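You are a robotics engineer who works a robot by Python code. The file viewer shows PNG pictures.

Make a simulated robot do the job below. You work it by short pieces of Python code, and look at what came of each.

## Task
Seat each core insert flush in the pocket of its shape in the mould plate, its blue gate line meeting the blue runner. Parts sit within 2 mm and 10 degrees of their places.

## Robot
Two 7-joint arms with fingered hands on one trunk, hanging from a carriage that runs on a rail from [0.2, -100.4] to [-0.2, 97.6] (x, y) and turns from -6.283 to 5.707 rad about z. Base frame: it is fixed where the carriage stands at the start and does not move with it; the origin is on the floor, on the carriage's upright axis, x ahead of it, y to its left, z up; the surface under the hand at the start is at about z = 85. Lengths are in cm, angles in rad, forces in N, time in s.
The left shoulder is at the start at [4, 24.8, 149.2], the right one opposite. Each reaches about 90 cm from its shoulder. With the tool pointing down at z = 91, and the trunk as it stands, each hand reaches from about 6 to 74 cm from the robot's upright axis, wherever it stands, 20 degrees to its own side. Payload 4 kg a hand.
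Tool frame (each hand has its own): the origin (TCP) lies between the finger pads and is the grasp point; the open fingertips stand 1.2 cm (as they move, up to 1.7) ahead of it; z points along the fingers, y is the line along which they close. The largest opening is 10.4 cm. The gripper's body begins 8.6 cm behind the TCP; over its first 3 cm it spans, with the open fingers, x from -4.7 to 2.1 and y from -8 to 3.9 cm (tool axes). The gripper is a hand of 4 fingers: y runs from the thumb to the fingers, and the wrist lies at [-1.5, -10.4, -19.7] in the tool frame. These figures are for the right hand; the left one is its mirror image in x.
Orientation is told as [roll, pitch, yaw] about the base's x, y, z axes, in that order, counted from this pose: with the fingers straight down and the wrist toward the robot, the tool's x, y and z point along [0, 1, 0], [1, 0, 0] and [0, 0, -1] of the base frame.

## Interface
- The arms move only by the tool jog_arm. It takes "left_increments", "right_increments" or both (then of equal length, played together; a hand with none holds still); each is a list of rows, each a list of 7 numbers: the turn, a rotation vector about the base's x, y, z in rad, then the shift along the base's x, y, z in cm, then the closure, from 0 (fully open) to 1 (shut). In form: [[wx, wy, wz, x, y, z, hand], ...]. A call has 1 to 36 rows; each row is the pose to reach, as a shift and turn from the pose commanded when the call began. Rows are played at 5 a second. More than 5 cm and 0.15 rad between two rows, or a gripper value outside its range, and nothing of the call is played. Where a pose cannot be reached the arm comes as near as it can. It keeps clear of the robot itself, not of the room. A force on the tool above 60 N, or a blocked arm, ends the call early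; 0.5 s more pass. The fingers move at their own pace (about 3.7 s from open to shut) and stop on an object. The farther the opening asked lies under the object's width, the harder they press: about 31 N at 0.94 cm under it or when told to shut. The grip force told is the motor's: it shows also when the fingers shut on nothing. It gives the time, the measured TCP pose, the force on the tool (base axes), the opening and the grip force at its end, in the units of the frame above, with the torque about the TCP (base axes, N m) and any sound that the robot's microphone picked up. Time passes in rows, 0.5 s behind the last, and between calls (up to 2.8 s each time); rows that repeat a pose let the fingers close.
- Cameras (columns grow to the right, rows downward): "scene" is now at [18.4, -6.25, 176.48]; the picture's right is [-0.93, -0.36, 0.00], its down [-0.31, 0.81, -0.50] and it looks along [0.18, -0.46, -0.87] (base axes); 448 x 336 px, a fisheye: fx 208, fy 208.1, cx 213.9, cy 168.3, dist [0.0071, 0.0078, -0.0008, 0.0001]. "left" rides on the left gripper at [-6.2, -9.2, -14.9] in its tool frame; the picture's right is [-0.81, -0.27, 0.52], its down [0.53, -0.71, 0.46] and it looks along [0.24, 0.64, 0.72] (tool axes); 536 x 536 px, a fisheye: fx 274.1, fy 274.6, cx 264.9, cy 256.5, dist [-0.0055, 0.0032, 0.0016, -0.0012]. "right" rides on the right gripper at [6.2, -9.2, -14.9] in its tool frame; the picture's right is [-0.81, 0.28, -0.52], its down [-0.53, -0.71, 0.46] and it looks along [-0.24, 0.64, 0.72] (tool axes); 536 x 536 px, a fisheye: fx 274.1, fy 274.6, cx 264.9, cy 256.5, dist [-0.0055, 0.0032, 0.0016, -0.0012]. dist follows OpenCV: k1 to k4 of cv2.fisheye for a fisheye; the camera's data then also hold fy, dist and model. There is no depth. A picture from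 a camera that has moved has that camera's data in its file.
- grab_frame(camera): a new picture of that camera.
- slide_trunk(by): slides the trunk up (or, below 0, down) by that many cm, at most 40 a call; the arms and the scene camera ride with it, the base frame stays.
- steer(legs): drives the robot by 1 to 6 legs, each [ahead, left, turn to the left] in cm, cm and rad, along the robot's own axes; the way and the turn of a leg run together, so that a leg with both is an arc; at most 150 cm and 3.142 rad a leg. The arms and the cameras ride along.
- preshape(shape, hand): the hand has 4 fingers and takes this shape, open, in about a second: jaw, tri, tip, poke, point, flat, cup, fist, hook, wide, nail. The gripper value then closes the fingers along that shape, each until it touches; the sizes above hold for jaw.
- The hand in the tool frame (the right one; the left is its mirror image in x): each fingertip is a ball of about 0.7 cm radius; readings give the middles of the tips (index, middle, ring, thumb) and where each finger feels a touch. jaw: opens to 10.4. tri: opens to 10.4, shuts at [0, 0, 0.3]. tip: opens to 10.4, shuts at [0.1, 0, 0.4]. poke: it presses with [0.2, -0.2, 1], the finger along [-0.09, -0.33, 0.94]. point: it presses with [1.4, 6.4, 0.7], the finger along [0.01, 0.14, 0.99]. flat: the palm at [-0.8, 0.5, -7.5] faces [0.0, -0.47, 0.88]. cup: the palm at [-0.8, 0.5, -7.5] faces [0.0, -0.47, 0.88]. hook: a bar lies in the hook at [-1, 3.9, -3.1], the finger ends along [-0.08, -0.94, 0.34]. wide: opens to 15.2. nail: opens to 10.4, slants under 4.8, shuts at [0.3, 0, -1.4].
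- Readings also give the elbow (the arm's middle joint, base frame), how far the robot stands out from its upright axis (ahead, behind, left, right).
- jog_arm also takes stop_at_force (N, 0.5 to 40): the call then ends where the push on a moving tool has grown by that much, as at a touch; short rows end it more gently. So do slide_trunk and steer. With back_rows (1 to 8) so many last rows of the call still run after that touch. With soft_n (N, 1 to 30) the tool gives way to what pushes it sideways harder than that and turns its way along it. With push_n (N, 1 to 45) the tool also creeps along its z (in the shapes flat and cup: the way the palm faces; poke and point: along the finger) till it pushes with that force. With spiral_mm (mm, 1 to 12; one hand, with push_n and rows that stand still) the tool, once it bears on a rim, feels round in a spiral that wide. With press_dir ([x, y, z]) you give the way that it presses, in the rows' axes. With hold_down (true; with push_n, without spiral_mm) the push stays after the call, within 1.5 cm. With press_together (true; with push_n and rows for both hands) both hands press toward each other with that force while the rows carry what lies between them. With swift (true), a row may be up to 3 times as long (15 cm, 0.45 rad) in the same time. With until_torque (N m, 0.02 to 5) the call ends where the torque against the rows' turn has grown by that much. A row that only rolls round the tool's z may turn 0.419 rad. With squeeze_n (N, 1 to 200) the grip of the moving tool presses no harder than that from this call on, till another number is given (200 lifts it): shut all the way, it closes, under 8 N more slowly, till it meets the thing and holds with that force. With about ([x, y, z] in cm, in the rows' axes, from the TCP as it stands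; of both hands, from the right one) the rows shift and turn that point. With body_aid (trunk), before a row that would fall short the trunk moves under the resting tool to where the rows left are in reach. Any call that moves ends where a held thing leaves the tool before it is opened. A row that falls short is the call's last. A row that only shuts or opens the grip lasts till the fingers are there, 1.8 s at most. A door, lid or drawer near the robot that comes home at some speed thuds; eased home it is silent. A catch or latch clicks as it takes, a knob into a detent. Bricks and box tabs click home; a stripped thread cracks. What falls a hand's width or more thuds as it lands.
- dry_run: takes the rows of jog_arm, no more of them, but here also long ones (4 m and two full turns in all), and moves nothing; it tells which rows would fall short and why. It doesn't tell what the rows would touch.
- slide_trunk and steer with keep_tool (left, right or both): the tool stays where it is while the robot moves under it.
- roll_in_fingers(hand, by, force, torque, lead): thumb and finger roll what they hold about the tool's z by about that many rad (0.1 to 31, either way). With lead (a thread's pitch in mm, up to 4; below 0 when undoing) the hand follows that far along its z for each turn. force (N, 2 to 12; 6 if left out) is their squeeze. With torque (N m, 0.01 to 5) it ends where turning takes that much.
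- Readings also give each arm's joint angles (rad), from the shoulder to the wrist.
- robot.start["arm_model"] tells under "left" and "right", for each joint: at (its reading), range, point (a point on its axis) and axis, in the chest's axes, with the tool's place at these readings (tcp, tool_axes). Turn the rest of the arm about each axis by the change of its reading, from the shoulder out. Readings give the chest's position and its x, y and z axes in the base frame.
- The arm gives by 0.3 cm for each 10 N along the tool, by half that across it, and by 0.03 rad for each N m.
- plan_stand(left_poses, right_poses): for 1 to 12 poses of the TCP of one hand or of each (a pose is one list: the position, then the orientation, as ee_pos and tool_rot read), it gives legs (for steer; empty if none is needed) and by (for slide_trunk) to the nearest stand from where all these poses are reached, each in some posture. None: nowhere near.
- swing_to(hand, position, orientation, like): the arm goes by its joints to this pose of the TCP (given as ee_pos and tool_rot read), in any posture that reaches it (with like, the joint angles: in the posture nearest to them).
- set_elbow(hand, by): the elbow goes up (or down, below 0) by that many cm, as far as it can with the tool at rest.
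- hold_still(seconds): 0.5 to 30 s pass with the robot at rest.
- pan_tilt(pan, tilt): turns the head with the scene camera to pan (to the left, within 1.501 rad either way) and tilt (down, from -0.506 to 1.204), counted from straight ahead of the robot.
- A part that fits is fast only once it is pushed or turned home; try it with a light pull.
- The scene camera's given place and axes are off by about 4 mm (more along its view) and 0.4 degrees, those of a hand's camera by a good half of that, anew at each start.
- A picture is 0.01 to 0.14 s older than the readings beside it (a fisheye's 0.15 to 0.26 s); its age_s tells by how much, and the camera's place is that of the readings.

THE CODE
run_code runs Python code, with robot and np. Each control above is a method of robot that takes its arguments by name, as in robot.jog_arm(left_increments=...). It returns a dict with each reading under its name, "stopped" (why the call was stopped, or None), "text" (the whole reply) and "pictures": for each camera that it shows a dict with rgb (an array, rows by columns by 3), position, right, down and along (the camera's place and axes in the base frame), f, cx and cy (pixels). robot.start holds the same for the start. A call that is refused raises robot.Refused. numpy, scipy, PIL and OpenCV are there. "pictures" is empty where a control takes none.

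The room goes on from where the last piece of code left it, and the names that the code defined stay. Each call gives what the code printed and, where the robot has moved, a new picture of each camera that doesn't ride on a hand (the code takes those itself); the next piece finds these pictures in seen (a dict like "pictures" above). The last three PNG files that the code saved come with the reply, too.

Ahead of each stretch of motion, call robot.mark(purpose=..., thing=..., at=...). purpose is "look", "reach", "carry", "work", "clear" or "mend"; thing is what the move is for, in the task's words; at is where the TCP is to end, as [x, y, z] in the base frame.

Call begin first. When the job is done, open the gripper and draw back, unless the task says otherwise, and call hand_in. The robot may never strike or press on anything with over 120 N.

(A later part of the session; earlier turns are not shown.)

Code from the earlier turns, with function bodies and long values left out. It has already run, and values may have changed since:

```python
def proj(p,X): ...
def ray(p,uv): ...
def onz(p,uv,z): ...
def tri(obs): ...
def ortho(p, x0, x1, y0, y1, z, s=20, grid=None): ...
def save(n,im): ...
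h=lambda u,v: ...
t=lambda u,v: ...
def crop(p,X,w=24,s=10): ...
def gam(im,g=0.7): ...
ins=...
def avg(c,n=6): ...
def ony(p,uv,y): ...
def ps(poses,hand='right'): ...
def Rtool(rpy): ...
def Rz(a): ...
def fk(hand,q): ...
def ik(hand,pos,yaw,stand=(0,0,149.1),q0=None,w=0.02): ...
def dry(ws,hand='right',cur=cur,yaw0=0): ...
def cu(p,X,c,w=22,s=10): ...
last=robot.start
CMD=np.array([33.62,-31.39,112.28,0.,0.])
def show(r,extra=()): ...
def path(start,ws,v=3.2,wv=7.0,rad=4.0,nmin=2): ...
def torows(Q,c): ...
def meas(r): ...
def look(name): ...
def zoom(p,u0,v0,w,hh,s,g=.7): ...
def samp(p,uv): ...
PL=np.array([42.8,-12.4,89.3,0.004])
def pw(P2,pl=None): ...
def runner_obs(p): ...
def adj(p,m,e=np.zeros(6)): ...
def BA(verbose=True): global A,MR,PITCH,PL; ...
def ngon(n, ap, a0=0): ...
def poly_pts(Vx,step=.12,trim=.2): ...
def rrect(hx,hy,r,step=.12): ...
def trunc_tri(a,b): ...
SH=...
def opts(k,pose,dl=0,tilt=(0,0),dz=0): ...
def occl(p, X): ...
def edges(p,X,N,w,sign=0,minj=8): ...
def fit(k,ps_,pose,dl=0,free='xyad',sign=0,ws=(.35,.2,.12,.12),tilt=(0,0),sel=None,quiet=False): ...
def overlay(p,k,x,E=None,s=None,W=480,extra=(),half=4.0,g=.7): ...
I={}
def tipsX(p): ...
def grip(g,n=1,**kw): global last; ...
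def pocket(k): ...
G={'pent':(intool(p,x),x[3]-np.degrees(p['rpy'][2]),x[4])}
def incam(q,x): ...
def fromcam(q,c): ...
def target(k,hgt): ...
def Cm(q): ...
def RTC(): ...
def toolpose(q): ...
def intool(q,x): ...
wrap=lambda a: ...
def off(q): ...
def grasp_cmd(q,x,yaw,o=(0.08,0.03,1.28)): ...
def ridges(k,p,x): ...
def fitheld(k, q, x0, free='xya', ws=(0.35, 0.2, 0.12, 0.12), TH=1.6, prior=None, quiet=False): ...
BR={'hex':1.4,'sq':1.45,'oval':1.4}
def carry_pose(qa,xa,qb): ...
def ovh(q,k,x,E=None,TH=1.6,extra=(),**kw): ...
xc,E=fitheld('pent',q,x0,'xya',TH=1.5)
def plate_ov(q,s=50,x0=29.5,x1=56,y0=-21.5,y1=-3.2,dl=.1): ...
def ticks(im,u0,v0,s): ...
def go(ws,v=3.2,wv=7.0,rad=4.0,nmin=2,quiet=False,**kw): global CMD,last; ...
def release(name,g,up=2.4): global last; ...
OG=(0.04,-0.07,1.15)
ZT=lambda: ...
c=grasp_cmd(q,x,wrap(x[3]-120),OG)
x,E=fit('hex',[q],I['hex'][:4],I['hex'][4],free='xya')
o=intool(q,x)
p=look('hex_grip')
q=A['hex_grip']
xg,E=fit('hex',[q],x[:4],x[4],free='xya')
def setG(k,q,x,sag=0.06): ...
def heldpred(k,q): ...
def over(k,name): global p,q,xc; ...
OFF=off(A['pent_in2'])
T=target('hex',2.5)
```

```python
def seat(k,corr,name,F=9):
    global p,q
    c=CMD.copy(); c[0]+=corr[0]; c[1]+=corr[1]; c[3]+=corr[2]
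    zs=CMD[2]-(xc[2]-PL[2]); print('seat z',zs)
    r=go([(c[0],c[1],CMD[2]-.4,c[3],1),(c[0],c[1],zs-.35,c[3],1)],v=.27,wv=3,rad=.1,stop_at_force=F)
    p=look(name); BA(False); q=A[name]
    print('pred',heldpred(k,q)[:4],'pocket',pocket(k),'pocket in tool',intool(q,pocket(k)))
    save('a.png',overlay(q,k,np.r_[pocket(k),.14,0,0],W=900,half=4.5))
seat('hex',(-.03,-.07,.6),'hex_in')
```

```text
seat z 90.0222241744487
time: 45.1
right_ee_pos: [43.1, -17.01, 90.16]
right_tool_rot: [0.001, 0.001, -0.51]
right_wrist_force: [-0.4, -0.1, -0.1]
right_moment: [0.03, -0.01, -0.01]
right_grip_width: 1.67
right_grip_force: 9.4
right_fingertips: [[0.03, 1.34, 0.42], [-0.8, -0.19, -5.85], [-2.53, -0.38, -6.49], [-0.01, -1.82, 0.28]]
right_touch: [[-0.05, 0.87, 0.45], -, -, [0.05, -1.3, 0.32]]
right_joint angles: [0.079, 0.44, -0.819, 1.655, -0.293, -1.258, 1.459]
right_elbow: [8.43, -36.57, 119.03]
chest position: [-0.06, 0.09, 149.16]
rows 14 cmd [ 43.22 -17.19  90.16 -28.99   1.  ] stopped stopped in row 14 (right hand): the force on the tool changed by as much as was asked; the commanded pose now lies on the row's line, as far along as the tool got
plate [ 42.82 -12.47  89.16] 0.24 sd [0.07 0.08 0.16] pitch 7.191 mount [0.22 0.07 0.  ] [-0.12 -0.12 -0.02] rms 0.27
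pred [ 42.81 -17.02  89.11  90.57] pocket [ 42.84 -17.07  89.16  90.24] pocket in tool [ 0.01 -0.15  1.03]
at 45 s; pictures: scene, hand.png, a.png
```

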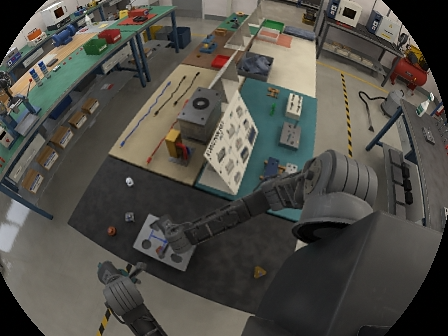

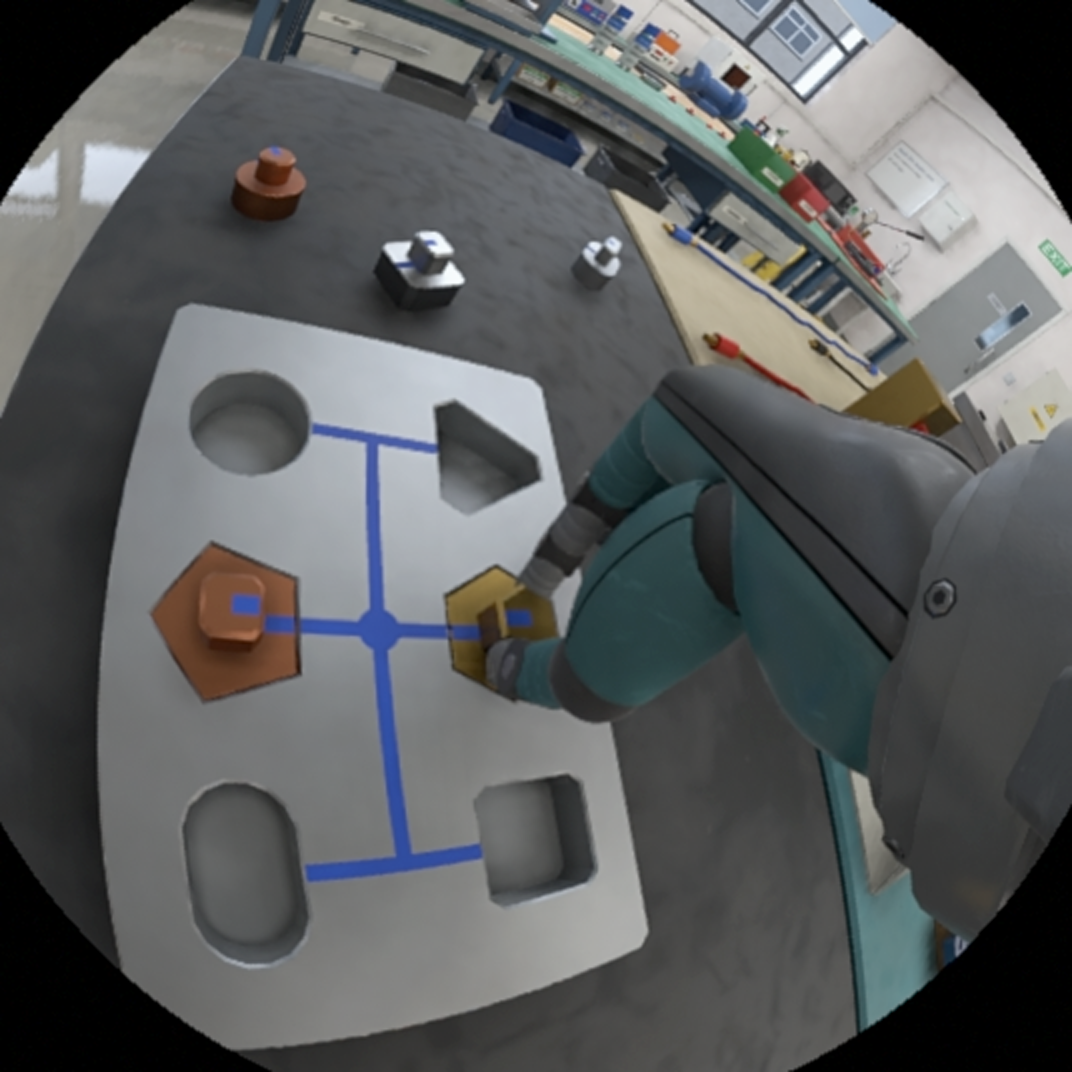

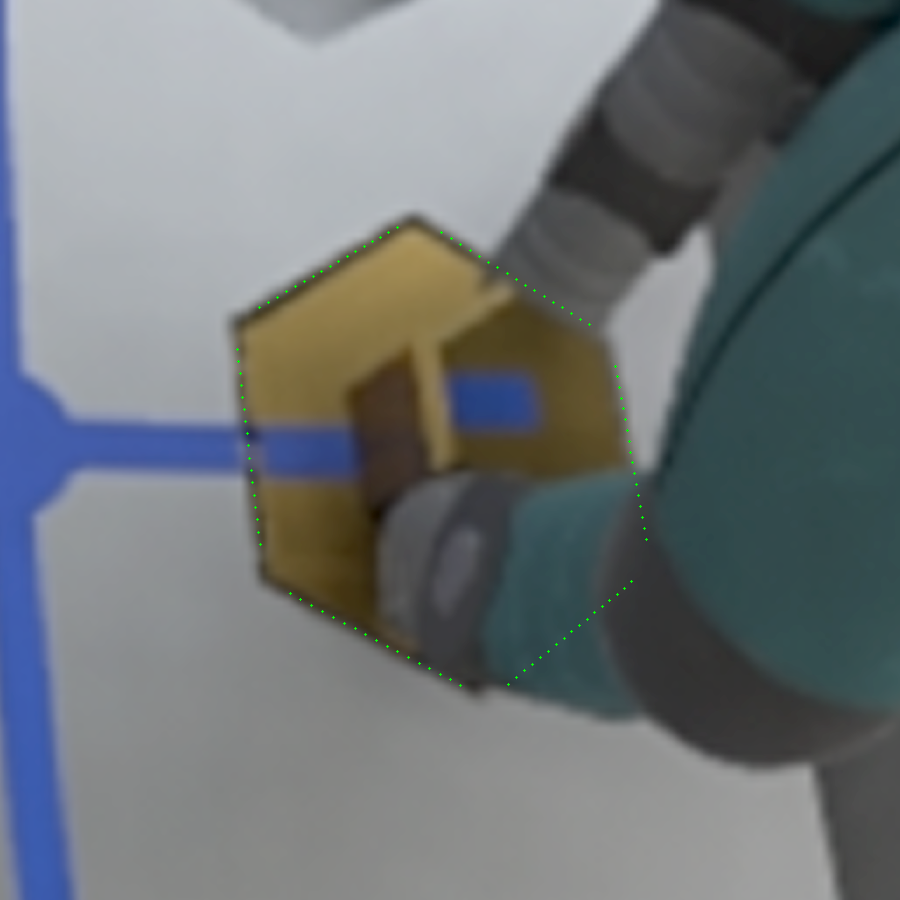

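```python
S1=avg('scene')
x,E=fit('tri',[A['hex_h']],[1.6,-14.4,ZT(),127],0.05,free='xya',ws=(.5,.3,.2,.12)); I['tri']=x
save('a.png',np.hstack([gam(ortho(pp,-3,6,-19,-10,z,55,1)) for pp,z in ((A['hex_h'],ZT()),(A['hex_h'],ZT()+1.5),(S1,ZT()))]))
ims=[]
for k in ['round','sq','oval']:
    xx,yy,_=ins[k]
    ims.append(np.hstack([gam(crop(A[n],[xx+.5,yy,87.6],25,8),.9) for n in ('hex_over','pent_over','hex_h')]))
save('b.png',np.vstack(ims))
```

```text
tri pose [  1.53 -14.61  87.59 131.77] dl 0.050 tilt [0. 0.] n 47 mad 0.09
at 45 s; pictures: a.png, b.png
```

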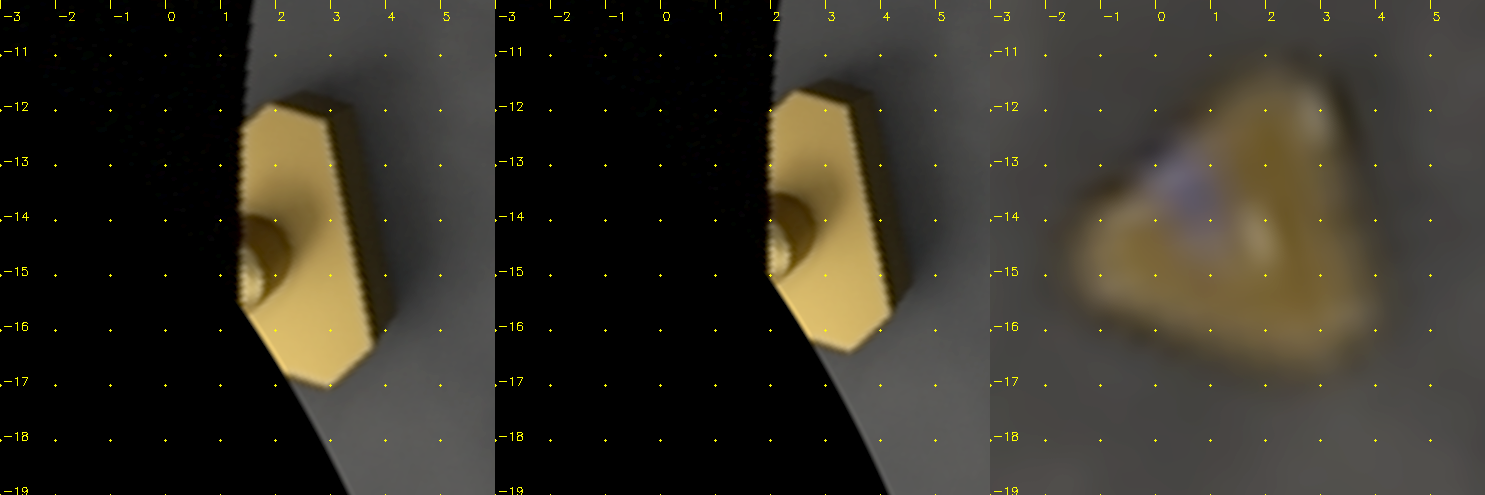

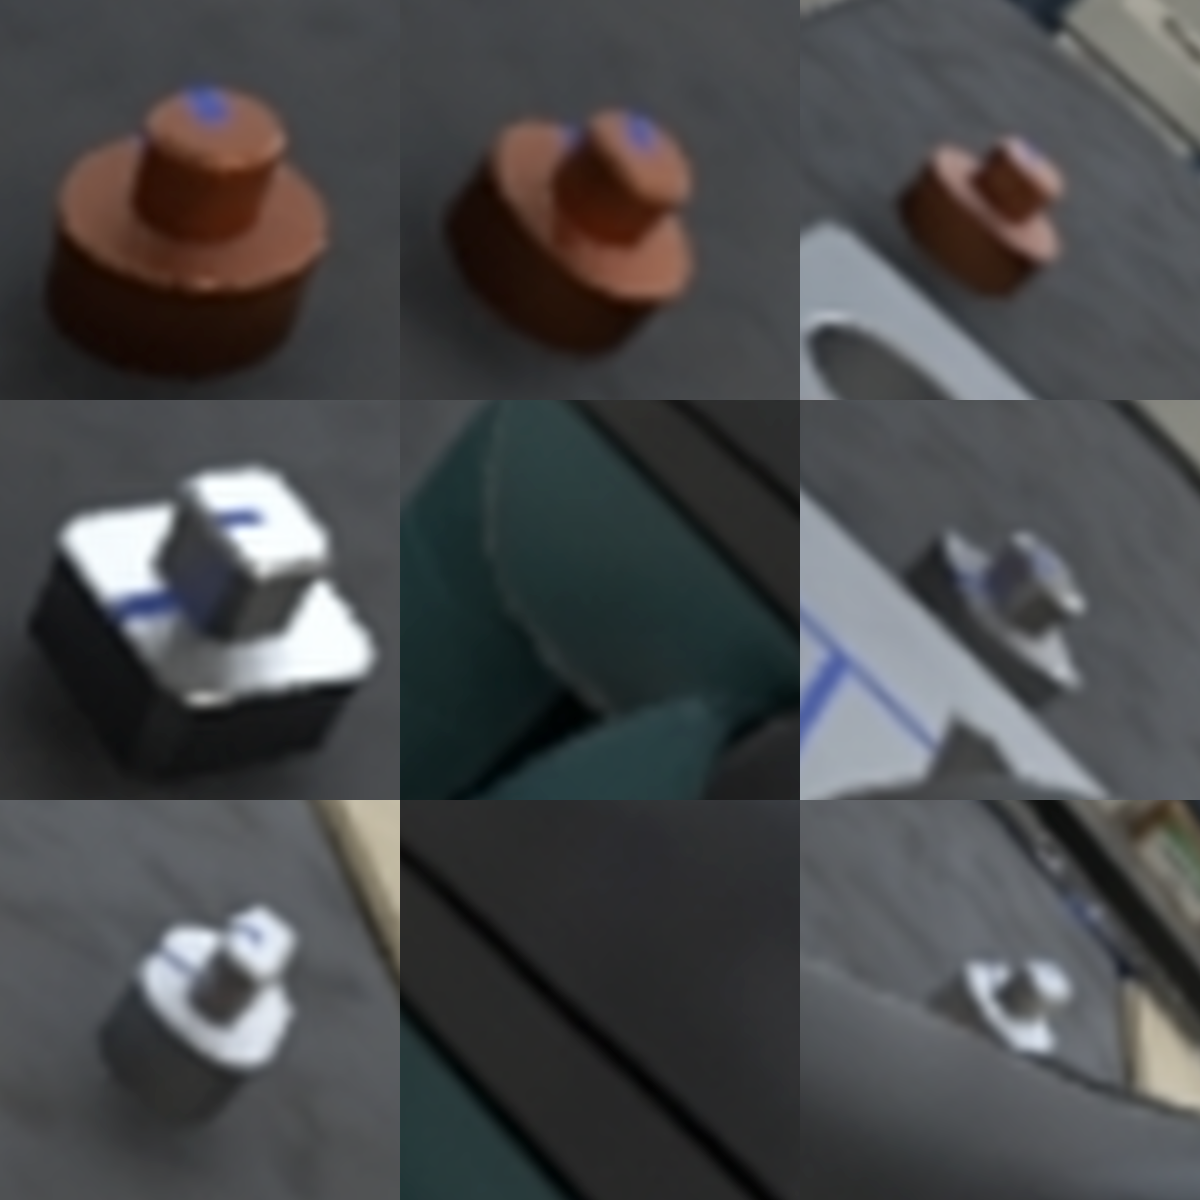

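```python
for a in (0,12,30):
    print(a,dry([(*CMD[:2],95,CMD[3]),(1.6,-14.5,95,a),(1.6,-14.5,88.6,a),(1.6,-14.5,96,a),(50.2,-17,96,a-41.5),(50.2,-17,90,a-41.5)],cur=CMD[:3],yaw0=CMD[3]).split('\n')[0], ik('right',(1.6,-14.5,88.6),a,q0=p['q']))
xo,E=fit('oval',[A['hex_over'],A['start'],A['L0']],[73.7,-31.6,ZT(),52],0.1,free='xyad'); I['oval']=xo
xs,E=fit('sq',[A['hex_over'],A['start']],[*I['sq'][:2],ZT(),121],0.1,free='xyad'); I['sq']=xs
xr,E=fit('round',[A['hex_over'],A['pent_over']],[*I['round'][:2],ZT(),27],0.1,free='xyd'); I['round']=xr
tasks=[((50,-17,95),-30),((64.3,-15.6,88.6),31),((35.6,-17,96),0),((69.4,-5.5,88.6),60),((50,-7.8,92),-57),((73.7,-31.6,88.6),52),((35.6,-7.8,96),-90),((35.6,-7.8,90),-90)]
for st in [(0,30,139),(-10,30,139),(0,45,139),(0,45,149),(-10,45,149),(-10,45,141),(0,60,149),(-10,60,149)]:
    print(st); qq=p['q']
    for pos,yaw in tasks:
        qq,e,el,wr=ik('right',pos,yaw,st,q0=qq); print('   ',pos,yaw,qq,round(e,2),el)
```

```text
0 every row is in reach (array([-0.47,  0.8 , -1.38,  1.93, -1.06, -1.22,  1.89]), np.float64(2.215825074905813e-05), array([ -6.65, -46.02, 126.74]), array([ -8.85, -16.01, 108.33]))
12 every row is in reach (array([-0.46,  0.86, -1.38,  1.95, -1.09, -1.08,  1.77]), np.float64(2.2050778586145182e-05), array([ -5.84, -47.46, 127.81]), array([ -8.31, -18.14, 108.33]))
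30 every row is in reach (array([-0.45,  0.94, -1.35,  1.98, -1.1 , -0.85,  1.57]), np.float64(1.432681290277468e-05), array([ -4.68, -49.28, 129.37]), array([ -6.7 , -21.03, 108.33]))
oval pose [ 73.72 -31.57  87.59  59.19] dl 0.113 tilt [0. 0.] n 320 mad 0.08
sq pose [ 64.25 -15.71  87.59 122.21] dl 0.079 tilt [0. 0.] n 223 mad 0.15
round pose [69.17 -5.68 87.59 27.  ] dl 0.077 tilt [0. 0.] n 212 mad 0.16
(0, 30, 139)
    (50, -17, 95) -30 [-0.43  0.83 -0.13  2.24  0.01 -1.58  1.61] 0.0 [ 22.09 -43.23 117.53]
    (64.3, -15.6, 88.6) 31 [-0.13  0.99 -0.24  1.64  0.75 -0.65  0.29] 0.0 [ 29.65 -42.33 120.25]
    (35.6, -17, 96) 0 [-0.21  1.49 -1.01  2.51 -0.25 -1.33  2.1 ] 1.77 [ 32.36 -47.08 133.5 ]
    (69.4, -5.5, 88.6) 60 [ 1.15  1.01 -1.85  1.25  2.04 -0.31 -0.67] 0.0 [ 44.19 -33.03 130.18]
    (50, -7.8, 92) -57 [-0.06  0.36 -0.33  1.94  2.82  1.95 -1.37] 0.0 [ 22.04 -27.98 108.14]
    (73.7, -31.6, 88.6) 52 [ 0.41  1.11 -0.74  0.82  2.15 -0.76 -1.29] 0.0 [ 37.42 -39.61 125.07]
    (35.6, -7.8, 96) -90 [-1.02  2.57 -0.22  2.33  2.86  0.12  1.8 ] 16.87 [ 46.18 -23.07 150.47]
    (35.6, -7.8, 90) -90 [-1.15  2.57 -0.15  2.21  2.86  0.08  1.83] 16.71 [ 47.31 -22.21 147.19]
(-10, 30, 139)
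    (50, -17, 95) -30 [-0.14  0.52 -0.35  2.13 -0.22 -1.75  1.47] 0.0 [ 22.44 -43.23 110.17]
    (64.3, -15.6, 88.6) 31 [ 0.1   0.8  -0.4   1.62  0.53 -0.81  0.41] 0.0 [ 31.47 -46.36 115.87]
    (35.6, -17, 96) 0 [-0.31  0.97 -0.72  2.5  -0.25 -1.58  1.61] 0.0 [ 25.18 -53.62 119.15]
    (69.4, -5.5, 88.6) 60 [ 0.54  0.63 -0.65  1.15  1.08 -0.78 -0.44] 0.0 [ 38.7  -36.63 116.85]
    (50, -7.8, 92) -57 [ 0.12  0.13 -0.44  1.73 -0.47 -1.99  1.77] 0.0 [ 23.26 -28.73 107.26]
    (73.7, -31.6, 88.6) 52 [ 0.24  0.79 -0.08  1.03  1.32 -0.93 -0.94] 0.0 [ 34.61 -45.06 117.33]
    (35.6, -7.8, 96) -90 [-0.28 -0.4  -0.31  1.99 -1.07 -2.01  1.96] 2.49 [  4.43 -20.49 109.85]
    (35.6, -7.8, 90) -90 [-0.21 -0.4  -0.23  1.79 -1.   -2.01  2.06] 0.13 [  6.5  -19.55 109.42]
(0, 45, 139)
    (50, -17, 95) -30 [-0.55  1.81 -0.54  2.37  0.35 -1.28  2.72] 0.0 [ 46.76 -33.51 142.74]
    (64.3, -15.6, 88.6) 31 [-0.52  1.68 -0.55  1.77 -0.38 -0.32  2.24] 0.0 [ 45.59 -35.4  139.34]
    (35.6, -17, 96) 0 [-0.56  1.6  -1.04  2.51 -0.51 -1.45  2.58] 2.56 [ 43.73 -37.37 136.84]
    (69.4, -5.5, 88.6) 60 [ 0.52  1.39 -1.24  1.46 -1.2   0.24  2.53] 0.0 [ 46.25 -33.23 131.87]
    (50, -7.8, 92) -57 [ 0.35  1.23 -1.1   2.12  0.61 -1.78  2.74] 0.0 [ 45.54 -31.59 126.95]
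    (73.7, -31.6, 88.6) 52 [ 0.21  1.49 -1.27  0.97  0.23  0.62  1.25] 0.0 [ 44.52 -36.02 133.82]
    (35.6, -7.8, 96) -90 [-0.55  0.87 -0.22  2.43  0.51 -2.01  3.  ] 4.76 [ 31.49 -38.06 119.14]
    (35.6, -7.8, 90) -90 [-0.43  0.76 -0.39  2.24  0.37 -2.01  3.  ] 2.9 [ 30.12 -35.28 115.65]
(0, 45, 149)
    (50, -17, 95) -30 [-0.6   1.27 -0.44  2.08  0.09 -1.32  2.39] 0.0 [ 39.33 -39.1  138.54]
    (64.3, -15.6, 88.6) 31 [-0.35  1.21 -0.52  1.45 -0.02 -0.22  1.47] 0.0 [ 40.15 -37.17 136.04]
    (35.6, -17, 96) 0 [-0.64  1.34 -0.87  2.28 -0.47 -1.33  2.42] 0.0 [ 39.44 -39.63 140.11]
    (69.4, -5.5, 88.6) 60 [ 0.19  1.05 -0.79  1.11 -1.18  0.33  2.19] 0.0 [ 43.4  -29.94 131.63]
    (50, -7.8, 92) -57 [ 0.02  0.96 -0.82  1.83  0.32 -1.69  2.59] 0.0 [ 39.99 -30.76 128.48]
    (73.7, -31.6, 88.6) 52 [ 0.26  0.95 -0.79  0.18 -0.39  0.89  1.3 ] 0.19 [ 43.37 -27.16 129.52]
    (35.6, -7.8, 96) -90 [-0.51 -0.05 -0.05  2.07  2.59  2.01 -0.88] 0.0 [  9.8  -22.71 119.22]
    (35.6, -7.8, 90) -90 [-0.48 -0.08 -0.02  1.87  2.6   1.85 -0.82] 0.0 [  9.98 -21.44 118.85]
(-10, 45, 149)
    (50, -17, 95) -30 [-0.38  0.85 -0.4   2.02 -0.05 -1.55  2.02] 0.0 [ 33.07 -45.32 127.16]
    (64.3, -15.6, 88.6) 31 [-0.18  0.99 -0.45  1.48  0.3  -0.44  0.95] 0.0 [ 38.57 -43.94 129.96]
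    (35.6, -17, 96) 0 [-0.54  1.01 -0.73  2.27 -0.41 -1.43  2.02] 0.0 [ 33.51 -48.92 131.54]
    (69.4, -5.5, 88.6) 60 [ 0.41  0.91 -0.94  1.06  1.53 -0.34 -0.52] 0.0 [ 44.76 -34.35 129.61]
    (50, -7.8, 92) -57 [-0.08  0.3  -0.31  1.66  2.84  1.81 -1.08] 0.0 [ 26.89 -30.67 117.62]
    (73.7, -31.6, 88.6) 52 [-0.03  0.98 -0.32  0.77  2.19 -0.59 -1.39] 0.0 [ 40.69 -41.82 130.07]
    (35.6, -7.8, 96) -90 [-0.3  -0.3  -0.06  1.87  2.34  2.   -0.93] 0.0 [  9.19 -22.19 118.5 ]
    (35.6, -7.8, 90) -90 [-0.26 -0.4   0.08  1.68  2.27  1.79 -0.91] 0.0 [  8.21 -19.36 119.25]
(-10, 45, 141)
    (50, -17, 95) -30 [-0.49  0.8  -0.16  2.25 -0.03 -1.7   1.85] 0.0 [ 30.87 -46.78 119.41]
    (64.3, -15.6, 88.6) 31 [-0.42  1.04 -0.11  1.73  0.45 -0.61  0.79] 0.0 [ 37.21 -47.27 124.54]
    (35.6, -17, 96) 0 [-0.53  1.18 -0.71  2.51 -0.31 -1.59  2.05] 0.37 [ 37.33 -49.1  127.55]
    (69.4, -5.5, 88.6) 60 [ 0.23  1.02 -0.61  1.36  1.23 -0.53 -0.24] 0.0 [ 43.96 -38.82 123.45]
    (50, -7.8, 92) -57 [ 0.37  0.87 -0.98  1.89  0.47 -1.96  2.61] 0.0 [ 43.64 -34.11 120.17]
    (73.7, -31.6, 88.6) 52 [ 0.14  1.43 -1.02  1.14 -0.15  0.38  1.54] 0.0 [ 44.69 -45.29 134.01]
    (35.6, -7.8, 96) -90 [-0.16  0.73 -0.53  2.21  0.5  -2.01  3.  ] 6.91 [ 33.9  -40.08 115.63]
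    (35.6, -7.8, 90) -90 [-0.12  0.59 -0.6   2.01  0.35 -2.01  3.  ] 4.57 [ 31.49 -37.11 112.97]
(0, 60, 149)
    (50, -17, 95) -30 [-1.15  1.56 -0.27  2.12  0.12 -1.21  3.  ] 0.06 [ 51.63 -25.11 145.79]
    (64.3, -15.6, 88.6) 31 [-1.04  1.26 -0.13  1.49 -0.95 -0.33  2.67] 0.0 [ 46.55 -30.66 141.24]
    (35.6, -17, 96) 0 [-1.12  1.25 -0.6   2.25 -0.6  -1.39  2.67] 0.0 [ 44.89 -32.37 141.48]
    (69.4, -5.5, 88.6) 60 [-0.56  1.11 -0.17  1.23 -0.74  0.24  1.83] 0.0 [ 45.8  -27.97 134.74]
    (50, -7.8, 92) -57 [-0.65  0.77 -0.12  1.95  0.14 -1.66  2.49] 0.0 [ 36.94 -30.34 128.4 ]
    (73.7, -31.6, 88.6) 52 [-0.28  0.95 -0.2   0.18 -0.35  0.95  1.21] 0.42 [ 44.9  -24.05 129.59]
    (35.6, -7.8, 96) -90 [-0.67 -0.31  0.25  2.18  2.54  1.85 -0.95] 0.0 [  7.05 -18.92 122.69]
    (35.6, -7.8, 90) -90 [-0.6  -0.35  0.32  1.98  2.52  1.7  -0.92] 0.0 [  7.23 -16.74 121.86]
(-10, 60, 149)
    (50, -17, 95) -30 [-0.66  1.26 -0.43  2.12  0.18 -1.44  2.61] 0.0 [ 47.57 -38.2  138.38]
    (64.3, -15.6, 88.6) 31 [-0.66  1.28 -0.38  1.57 -0.36 -0.4   2.08] 0.0 [ 48.01 -37.92 138.9 ]
    (35.6, -17, 96) 0 [-0.82  1.08 -0.64  2.3  -0.45 -1.49  2.36] 0.0 [ 42.29 -42.02 135.69]
    (69.4, -5.5, 88.6) 60 [ 0.15  1.25 -1.04  1.24 -0.23  0.05  1.64] 0.0 [ 51.11 -30.95 136.5 ]
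    (50, -7.8, 92) -57 [-0.15  0.89 -0.59  1.83  0.36 -1.77  2.69] 0.0 [ 44.14 -31.57 127.15]
    (73.7, -31.6, 88.6) 52 [-0.61  1.09 -0.17  0.82 -0.14  0.53  1.32] 0.0 [ 44.97 -38.8  134.59]
    (35.6, -7.8, 96) -90 [-0.48  0.46 -0.25  2.08  0.2  -2.01  3.  ] 2.92 [ 29.88 -35.18 121.46]
    (35.6, -7.8, 90) -90 [-0.35  0.38 -0.32  1.84  0.14 -2.01  3.  ] 0.3 [ 29.13 -31.25 119.34]
at 45 s; pictures: scene
```

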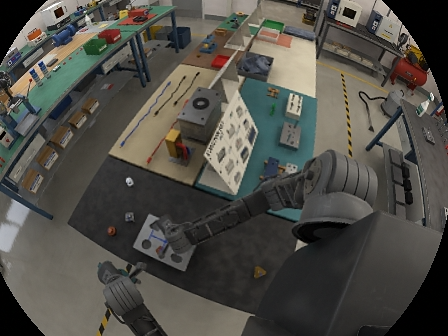

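```python
release('hexagon core insert',0.64)
robot.mark(purpose='reach',thing='triangle core insert',at=[1.55,-14.6,88.7])
r=go([(*CMD[:2],95,CMD[3],.64),(1.7,-14.5,95,12,.62),(1.7,-14.5,91.5,12,.62)],rad=2.5,v=3.2)
p=look('tri_h'); BA(False); q=A['tri_h']
x,E=fit('tri',[q],[*I['tri'][:2],ZT(),I['tri'][3]],0.08,free='xyad',ws=(.45,.3,.2,.12,.12)); print(intool(q,x),off(q),toolpose(q)[2])
save('a.png',np.hstack([overlay(q,'tri',x,E[0],W=800,extra=[tipsX(p),opts(rrect(.8,.8,.8),x[:4],dz=1.5)[0],opts(rrect(.8,.8,.8),x[:4])[0]],half=4.5)]))
```

```text
released 3.83 None [[0.02, 2.54, 0.44], [-0.92, -0.36, -4.74], [-2.51, -0.66, -5.64], [0.02, -2.66, 0.38]] None
time: 50.4
right_ee_pos: [1.6, -14.49, 91.36]
right_tool_rot: [0.006, -0.001, 0.206]
right_wrist_force: [0.0, 0.3, -0.5]
right_moment: [-0.02, 0.02, -0.03]
right_grip_width: 3.84
right_grip_force: 0.1
right_fingertips: [[0.02, 2.54, 0.44], [-0.81, -0.41, -4.75], [-2.51, -0.66, -5.64], [0.02, -2.66, 0.38]]
right_joint angles: [-0.569, 0.892, -1.283, 2.044, -1.115, -1.068, 1.712]
right_elbow: [-7.48, -48.44, 129.47]
chest position: [-0.05, 0.09, 149.18]
rows 18 cmd [  1.7  -14.5   91.5   12.     0.62] stopped None
plate [ 42.84 -12.48  89.14] 0.23 sd [0.07 0.07 0.16] pitch 7.194 mount [0.23 0.07 0.01] [-0.13 -0.1  -0.02] rms 0.27
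tri pose [  1.2  -14.75  87.57 132.11] dl 0.096 tilt [0. 0.] n 80 mad 0.11
[-0.09 -0.3   3.92] [0.23 0.12 0.   0.25] [ 0.31 -0.14 11.75]
at 50 s; pictures: scene, hand.png, a.png
```

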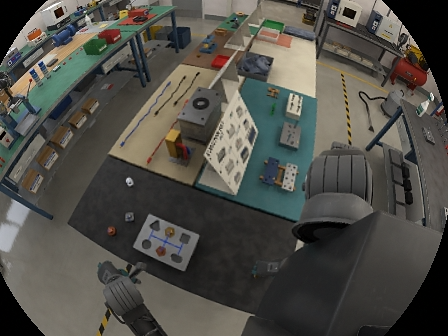

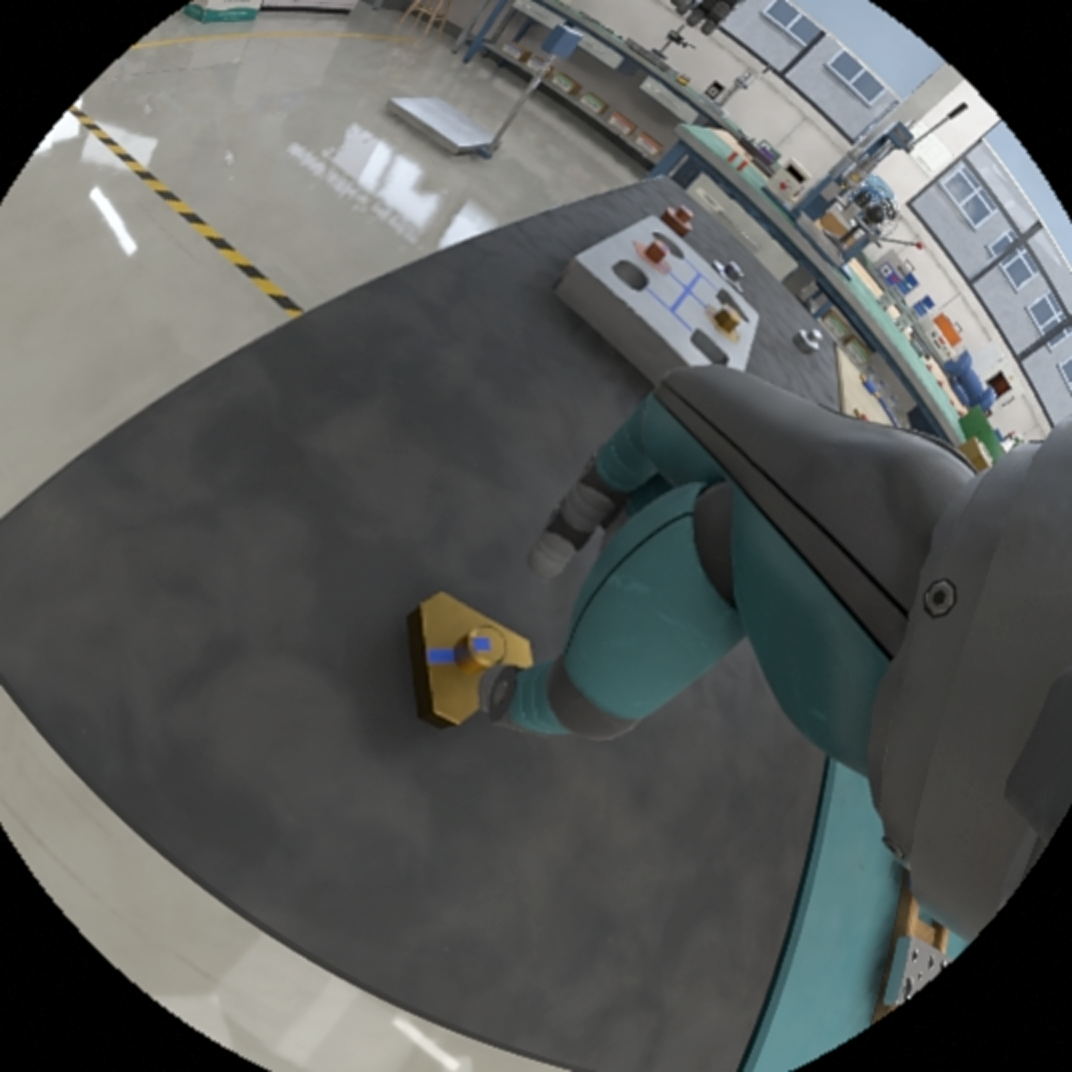

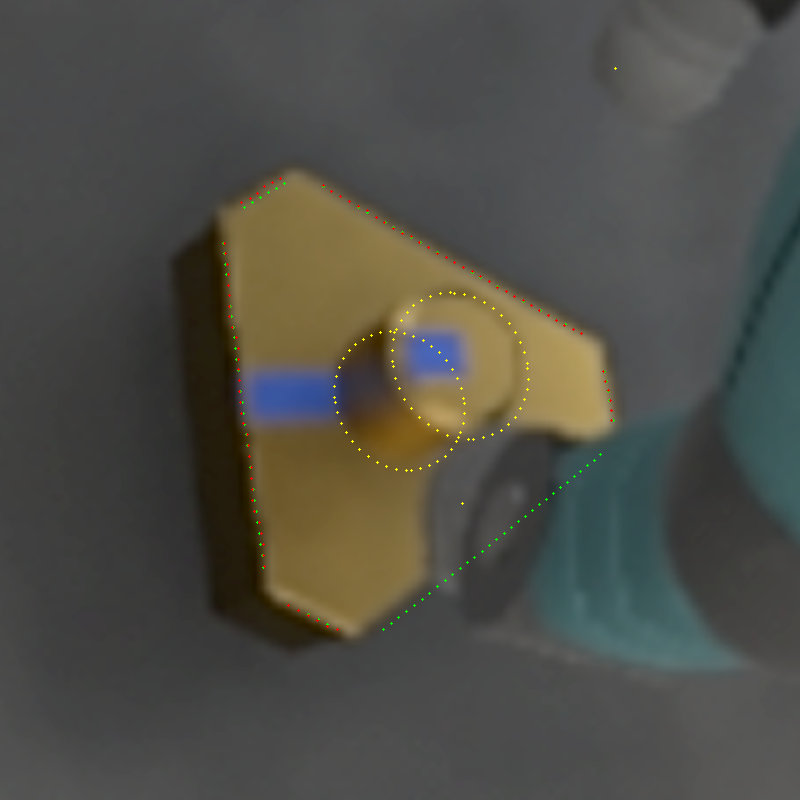

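```python
SH['tri']=poly_pts(trunc_tri(1.8,2.71)); BR['tri']=1.0
x,E=fit('tri',[q],[*x[:2],ZT()-.07,x[3]],0.08,free='xyad'); I['tri']=x
OG=(0.03,-0.08,1.15)
c=grasp_cmd(q,x,12,OG); print(c)
r=go([(*c,0.74)],v=1.2,quiet=True); print(last['right_wrist_force'],last['right_fingertips'])
p=look('tri_pre'); BA(False); q=A['tri_pre']
x,E=fit('tri',[q],I['tri'][:4],I['tri'][4],free='xya'); o=intool(q,x); print(o)
assert abs(o[0]-OG[0])<.12 and abs(o[1]-OG[1])<.3
r=grip(1.0,1,squeeze_n=6)
p=look('tri_grip'); BA(False); q=A['tri_grip']
xg,E=fit('tri',[q],x[:4],x[4],free='xya'); print(intool(q,xg))
save('a.png',ovh(q,'tri',xg,E[0],W=800,half=4.5))
```

```text
tri pose [  1.25 -14.72  87.5  132.12] dl 0.075 tilt [0. 0.] n 83 mad 0.11
[  1.57 -14.61  88.66  12.25]
rows 5 cmd [  1.57 -14.61  88.66  12.25   0.74] stopped None
[-0.3, 0.0, 0.1] [[0.04, 1.92, 0.42], [-0.85, -0.32, -4.83], [-2.51, -0.66, -5.48], [-0.02, -1.97, 0.31]]
plate [ 42.85 -12.48  89.14] 0.24 sd [0.07 0.07 0.16] pitch 7.194 mount [0.23 0.06 0.01] [-0.12 -0.11 -0.03] rms 0.27
tri pose [  1.31 -14.67  87.5  132.08] dl 0.075 tilt [0. 0.] n 72 mad 0.14
[-0.01 -0.05  1.14]
time: 53.3
right_ee_pos: [1.62, -14.46, 88.59]
right_tool_rot: [0.005, -0.001, 0.212]
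right_wrist_force: [-0.1, -0.1, 0.1]
right_mean force: [0.23, -0.06, -0.04]
right_moment: [-0.02, -0.01, -0.05]
right_grip_width: 1.41
right_grip_force: 5.7
right_shape: tip
right_fingertips: [[0.13, 1.23, 0.41], [-0.82, -0.34, -5.08], [-2.49, -0.71, -5.95], [0.05, -1.44, 0.3]]
right_touch: [[0.09, 0.6, 0.39], -, -, [0.09, -0.9, 0.28]]
right_joint angles: [-0.546, 0.846, -1.276, 1.946, -1.126, -1.021, 1.749]
right_elbow: [-7.81, -46.87, 128.4]
right joints allow a turn about the tool's z of: [2.793, -5.236]
robot x, y, heading: [0.17, -0.09, -0.001]
chest position: [-0.05, 0.08, 149.18]
plate [ 42.85 -12.47  89.14] 0.25 sd [0.07 0.07 0.16] pitch 7.194 mount [0.23 0.05 0.02] [-0.11 -0.12 -0.05] rms 0.27
tri pose [  1.29 -14.7   87.5  131.74] dl 0.075 tilt [0. 0.] n 61 mad 0.12
[-0.01 -0.04  1.13]
at 53 s; pictures: scene, hand.png, a.png
```

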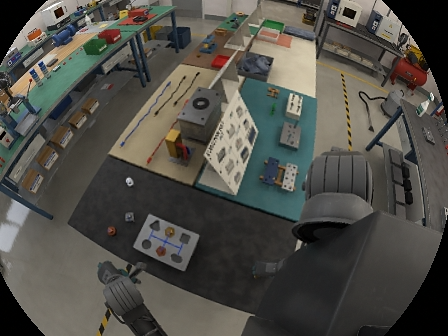

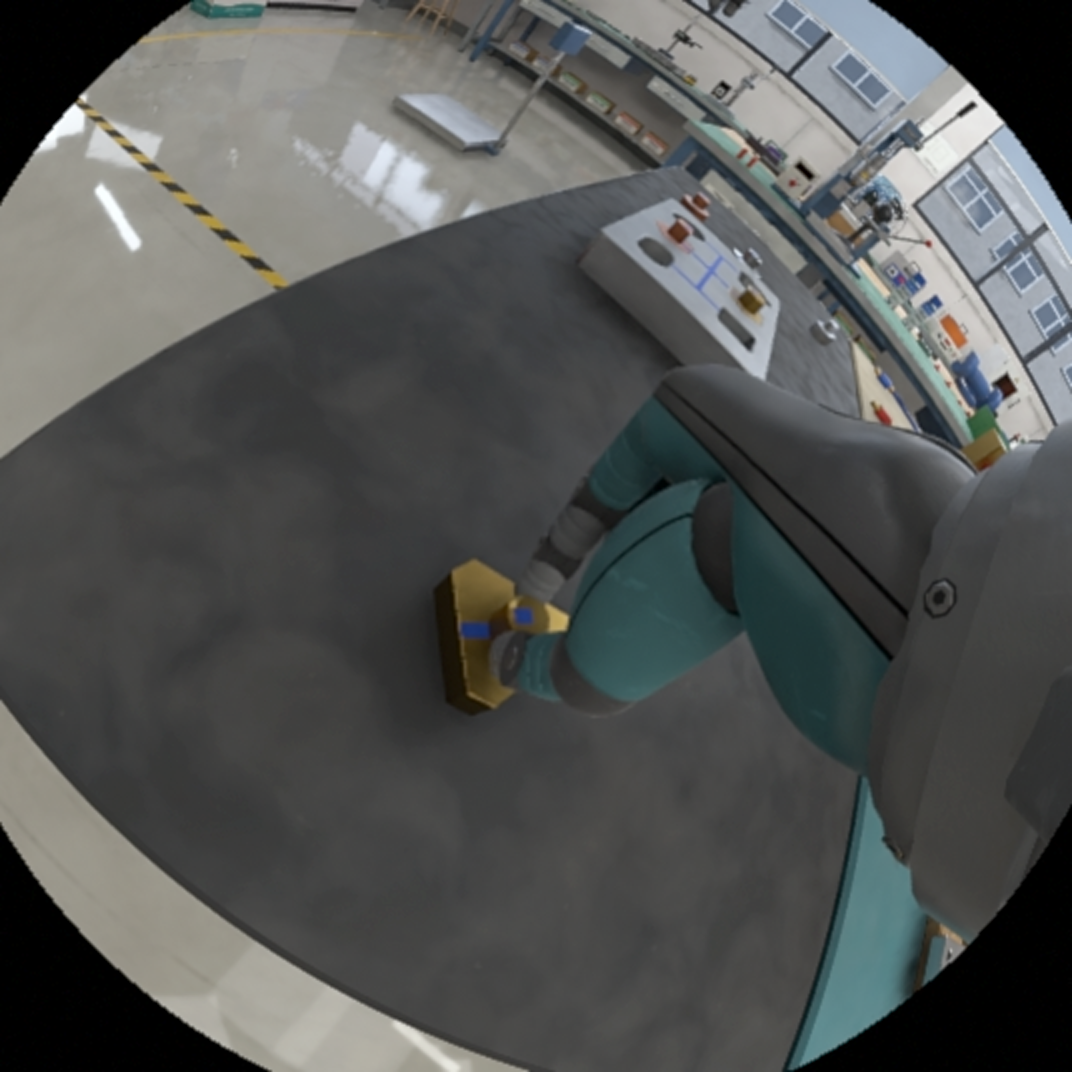

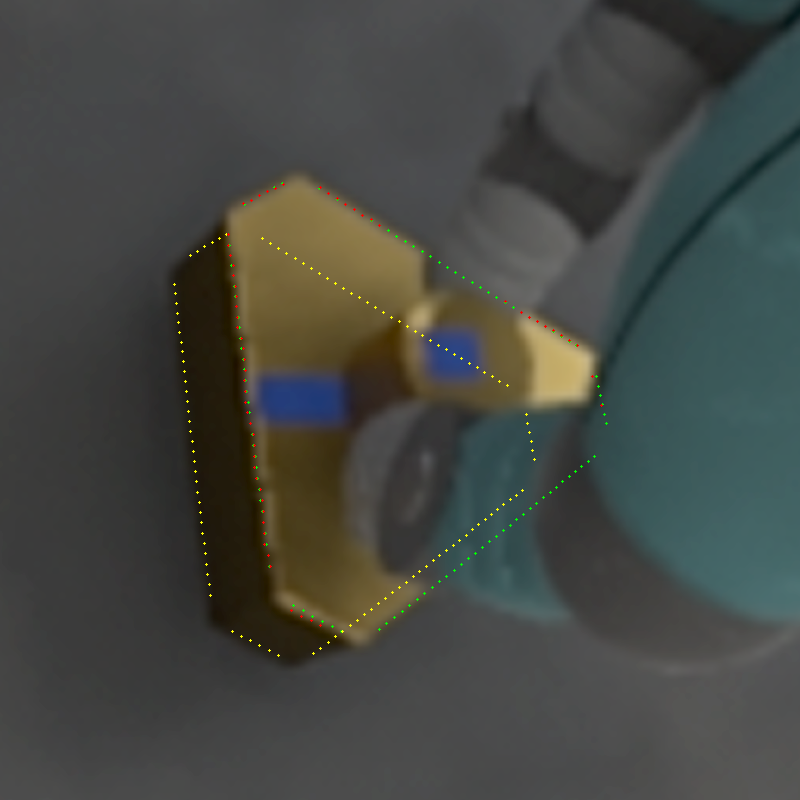

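```python
setG('tri',q,xg)
robot.mark(purpose='carry',thing='triangle core insert',at=list(map(float,target('tri',0)[:3])))
r=go([(CMD[0]+.2,CMD[1],91,CMD[3],1)],v=0.9,quiet=True); print(r['right_wrist_force'],r['right_fingertips'],r.get('right_touch'))
p=look('tri_lift'); BA(False); q=A['tri_lift']
x0=heldpred('tri',q); xt,E=fitheld('tri',q,x0,'xyapq'); xl,E=fitheld('tri',q,x0,'xya'); print(xl[:4]-x0[:4])
save('a.png',ovh(q,'tri',xl,E,W=800,half=4.5))
assert not r['stopped'] and abs(xl[3]-x0[3])<10 and np.linalg.norm(xl[:2]-x0[:2])<.25
setG('tri',q,xl,0)
OFF=off(A['hex_over']); print(OFF)
T=target('tri',2.5); T[:4]+=OFF; print(T)
r=go([(CMD[0]+18,CMD[1]-1,95.3,CMD[3]-15,1),(*T[:2],95.3,T[3],1),T],v=2.5,wv=7,rad=2.2)
over('tri','tri_over')
```

```text
G (array([-0.01, -0.04,  1.19]), np.float64(119.53100117317763), np.float64(0.07499896738962755))
rows 6 cmd [  1.77 -14.61  91.    12.25   1.  ] stopped None
[0.1, 0.0, -3.6] [[0.13, 1.23, 0.41], [-0.79, -0.3, -5.93], [-2.54, -0.42, -6.61], [0.05, -1.44, 0.3]] [[0.13, 0.67, 0.37], None, None, [0.11, -0.89, 0.34]]
plate [ 42.85 -12.47  89.14] 0.25 sd [0.07 0.07 0.16] pitch 7.194 mount [0.23 0.06 0.02] [-0.11 -0.12 -0.04] rms 0.26
tri held [  1.48 -14.72  89.86 133.98] dl 0.075 tilt [ 3.19 -0.42] n 51 38 mad 0.13
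tri held [  1.5  -14.71  89.86 132.16] dl 0.075 tilt [0. 0.] n 51 38 mad 0.34
[-0.07  0.03  0.    0.43]
G (array([ 0.03, -0.1 ,  1.19]), np.float64(119.95667460785205), np.float64(0.07499896738962755))
[ 0.25  0.02 -0.2   0.09]
[ 50.39 -17.09  92.63 -29.62   1.  ]
time: 59.9
right_ee_pos: [50.37, -17.07, 92.47]
right_tool_rot: [-0.005, 0.0, -0.518]
right_wrist_force: [-0.5, 0.5, -2.9]
right_moment: [0.0, 0.03, -0.01]
right_grip_width: 1.17
right_grip_force: 5.9
right_fingertips: [[0.13, 1.23, 0.41], [-0.79, -0.3, -5.93], [-2.54, -0.42, -6.61], [0.05, -1.44, 0.3]]
right_touch: [[0.13, 0.75, 0.4], -, -, [0.1, -0.87, 0.34]]
right_joint angles: [0.234, 0.365, -0.782, 1.52, -0.211, -1.26, 1.36]
right_elbow: [13.41, -34.25, 119.65]
chest position: [-0.09, -0.01, 149.11]
rows 24 cmd [ 50.39 -17.09  92.63 -29.62   1.  ] stopped None
plate [ 42.83 -12.48  89.16] 0.23 sd [0.07 0.07 0.16] pitch 7.183 mount [ 0.24  0.03 -0.01] [-0.15 -0.11 -0.04] rms 0.27
pred [ 49.97 -17.01  91.56  90.31] pocket [ 50.05 -17.05  89.16  90.23] tool [ -0.27  -0.1  -29.65] runner pts 74
tri held [ 50.03 -16.96  91.56  88.53] dl 0.075 tilt [4.16 2.71] n 46 35 mad 0.19
tri held [ 50.01 -16.93  91.56  90.63] dl 0.075 tilt [0. 0.] n 43 36 mad 0.30
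correction [ 0.04 -0.12 -2.4  -0.4 ]
at 60 s; pictures: scene, hand.png, a.png, b.png
```

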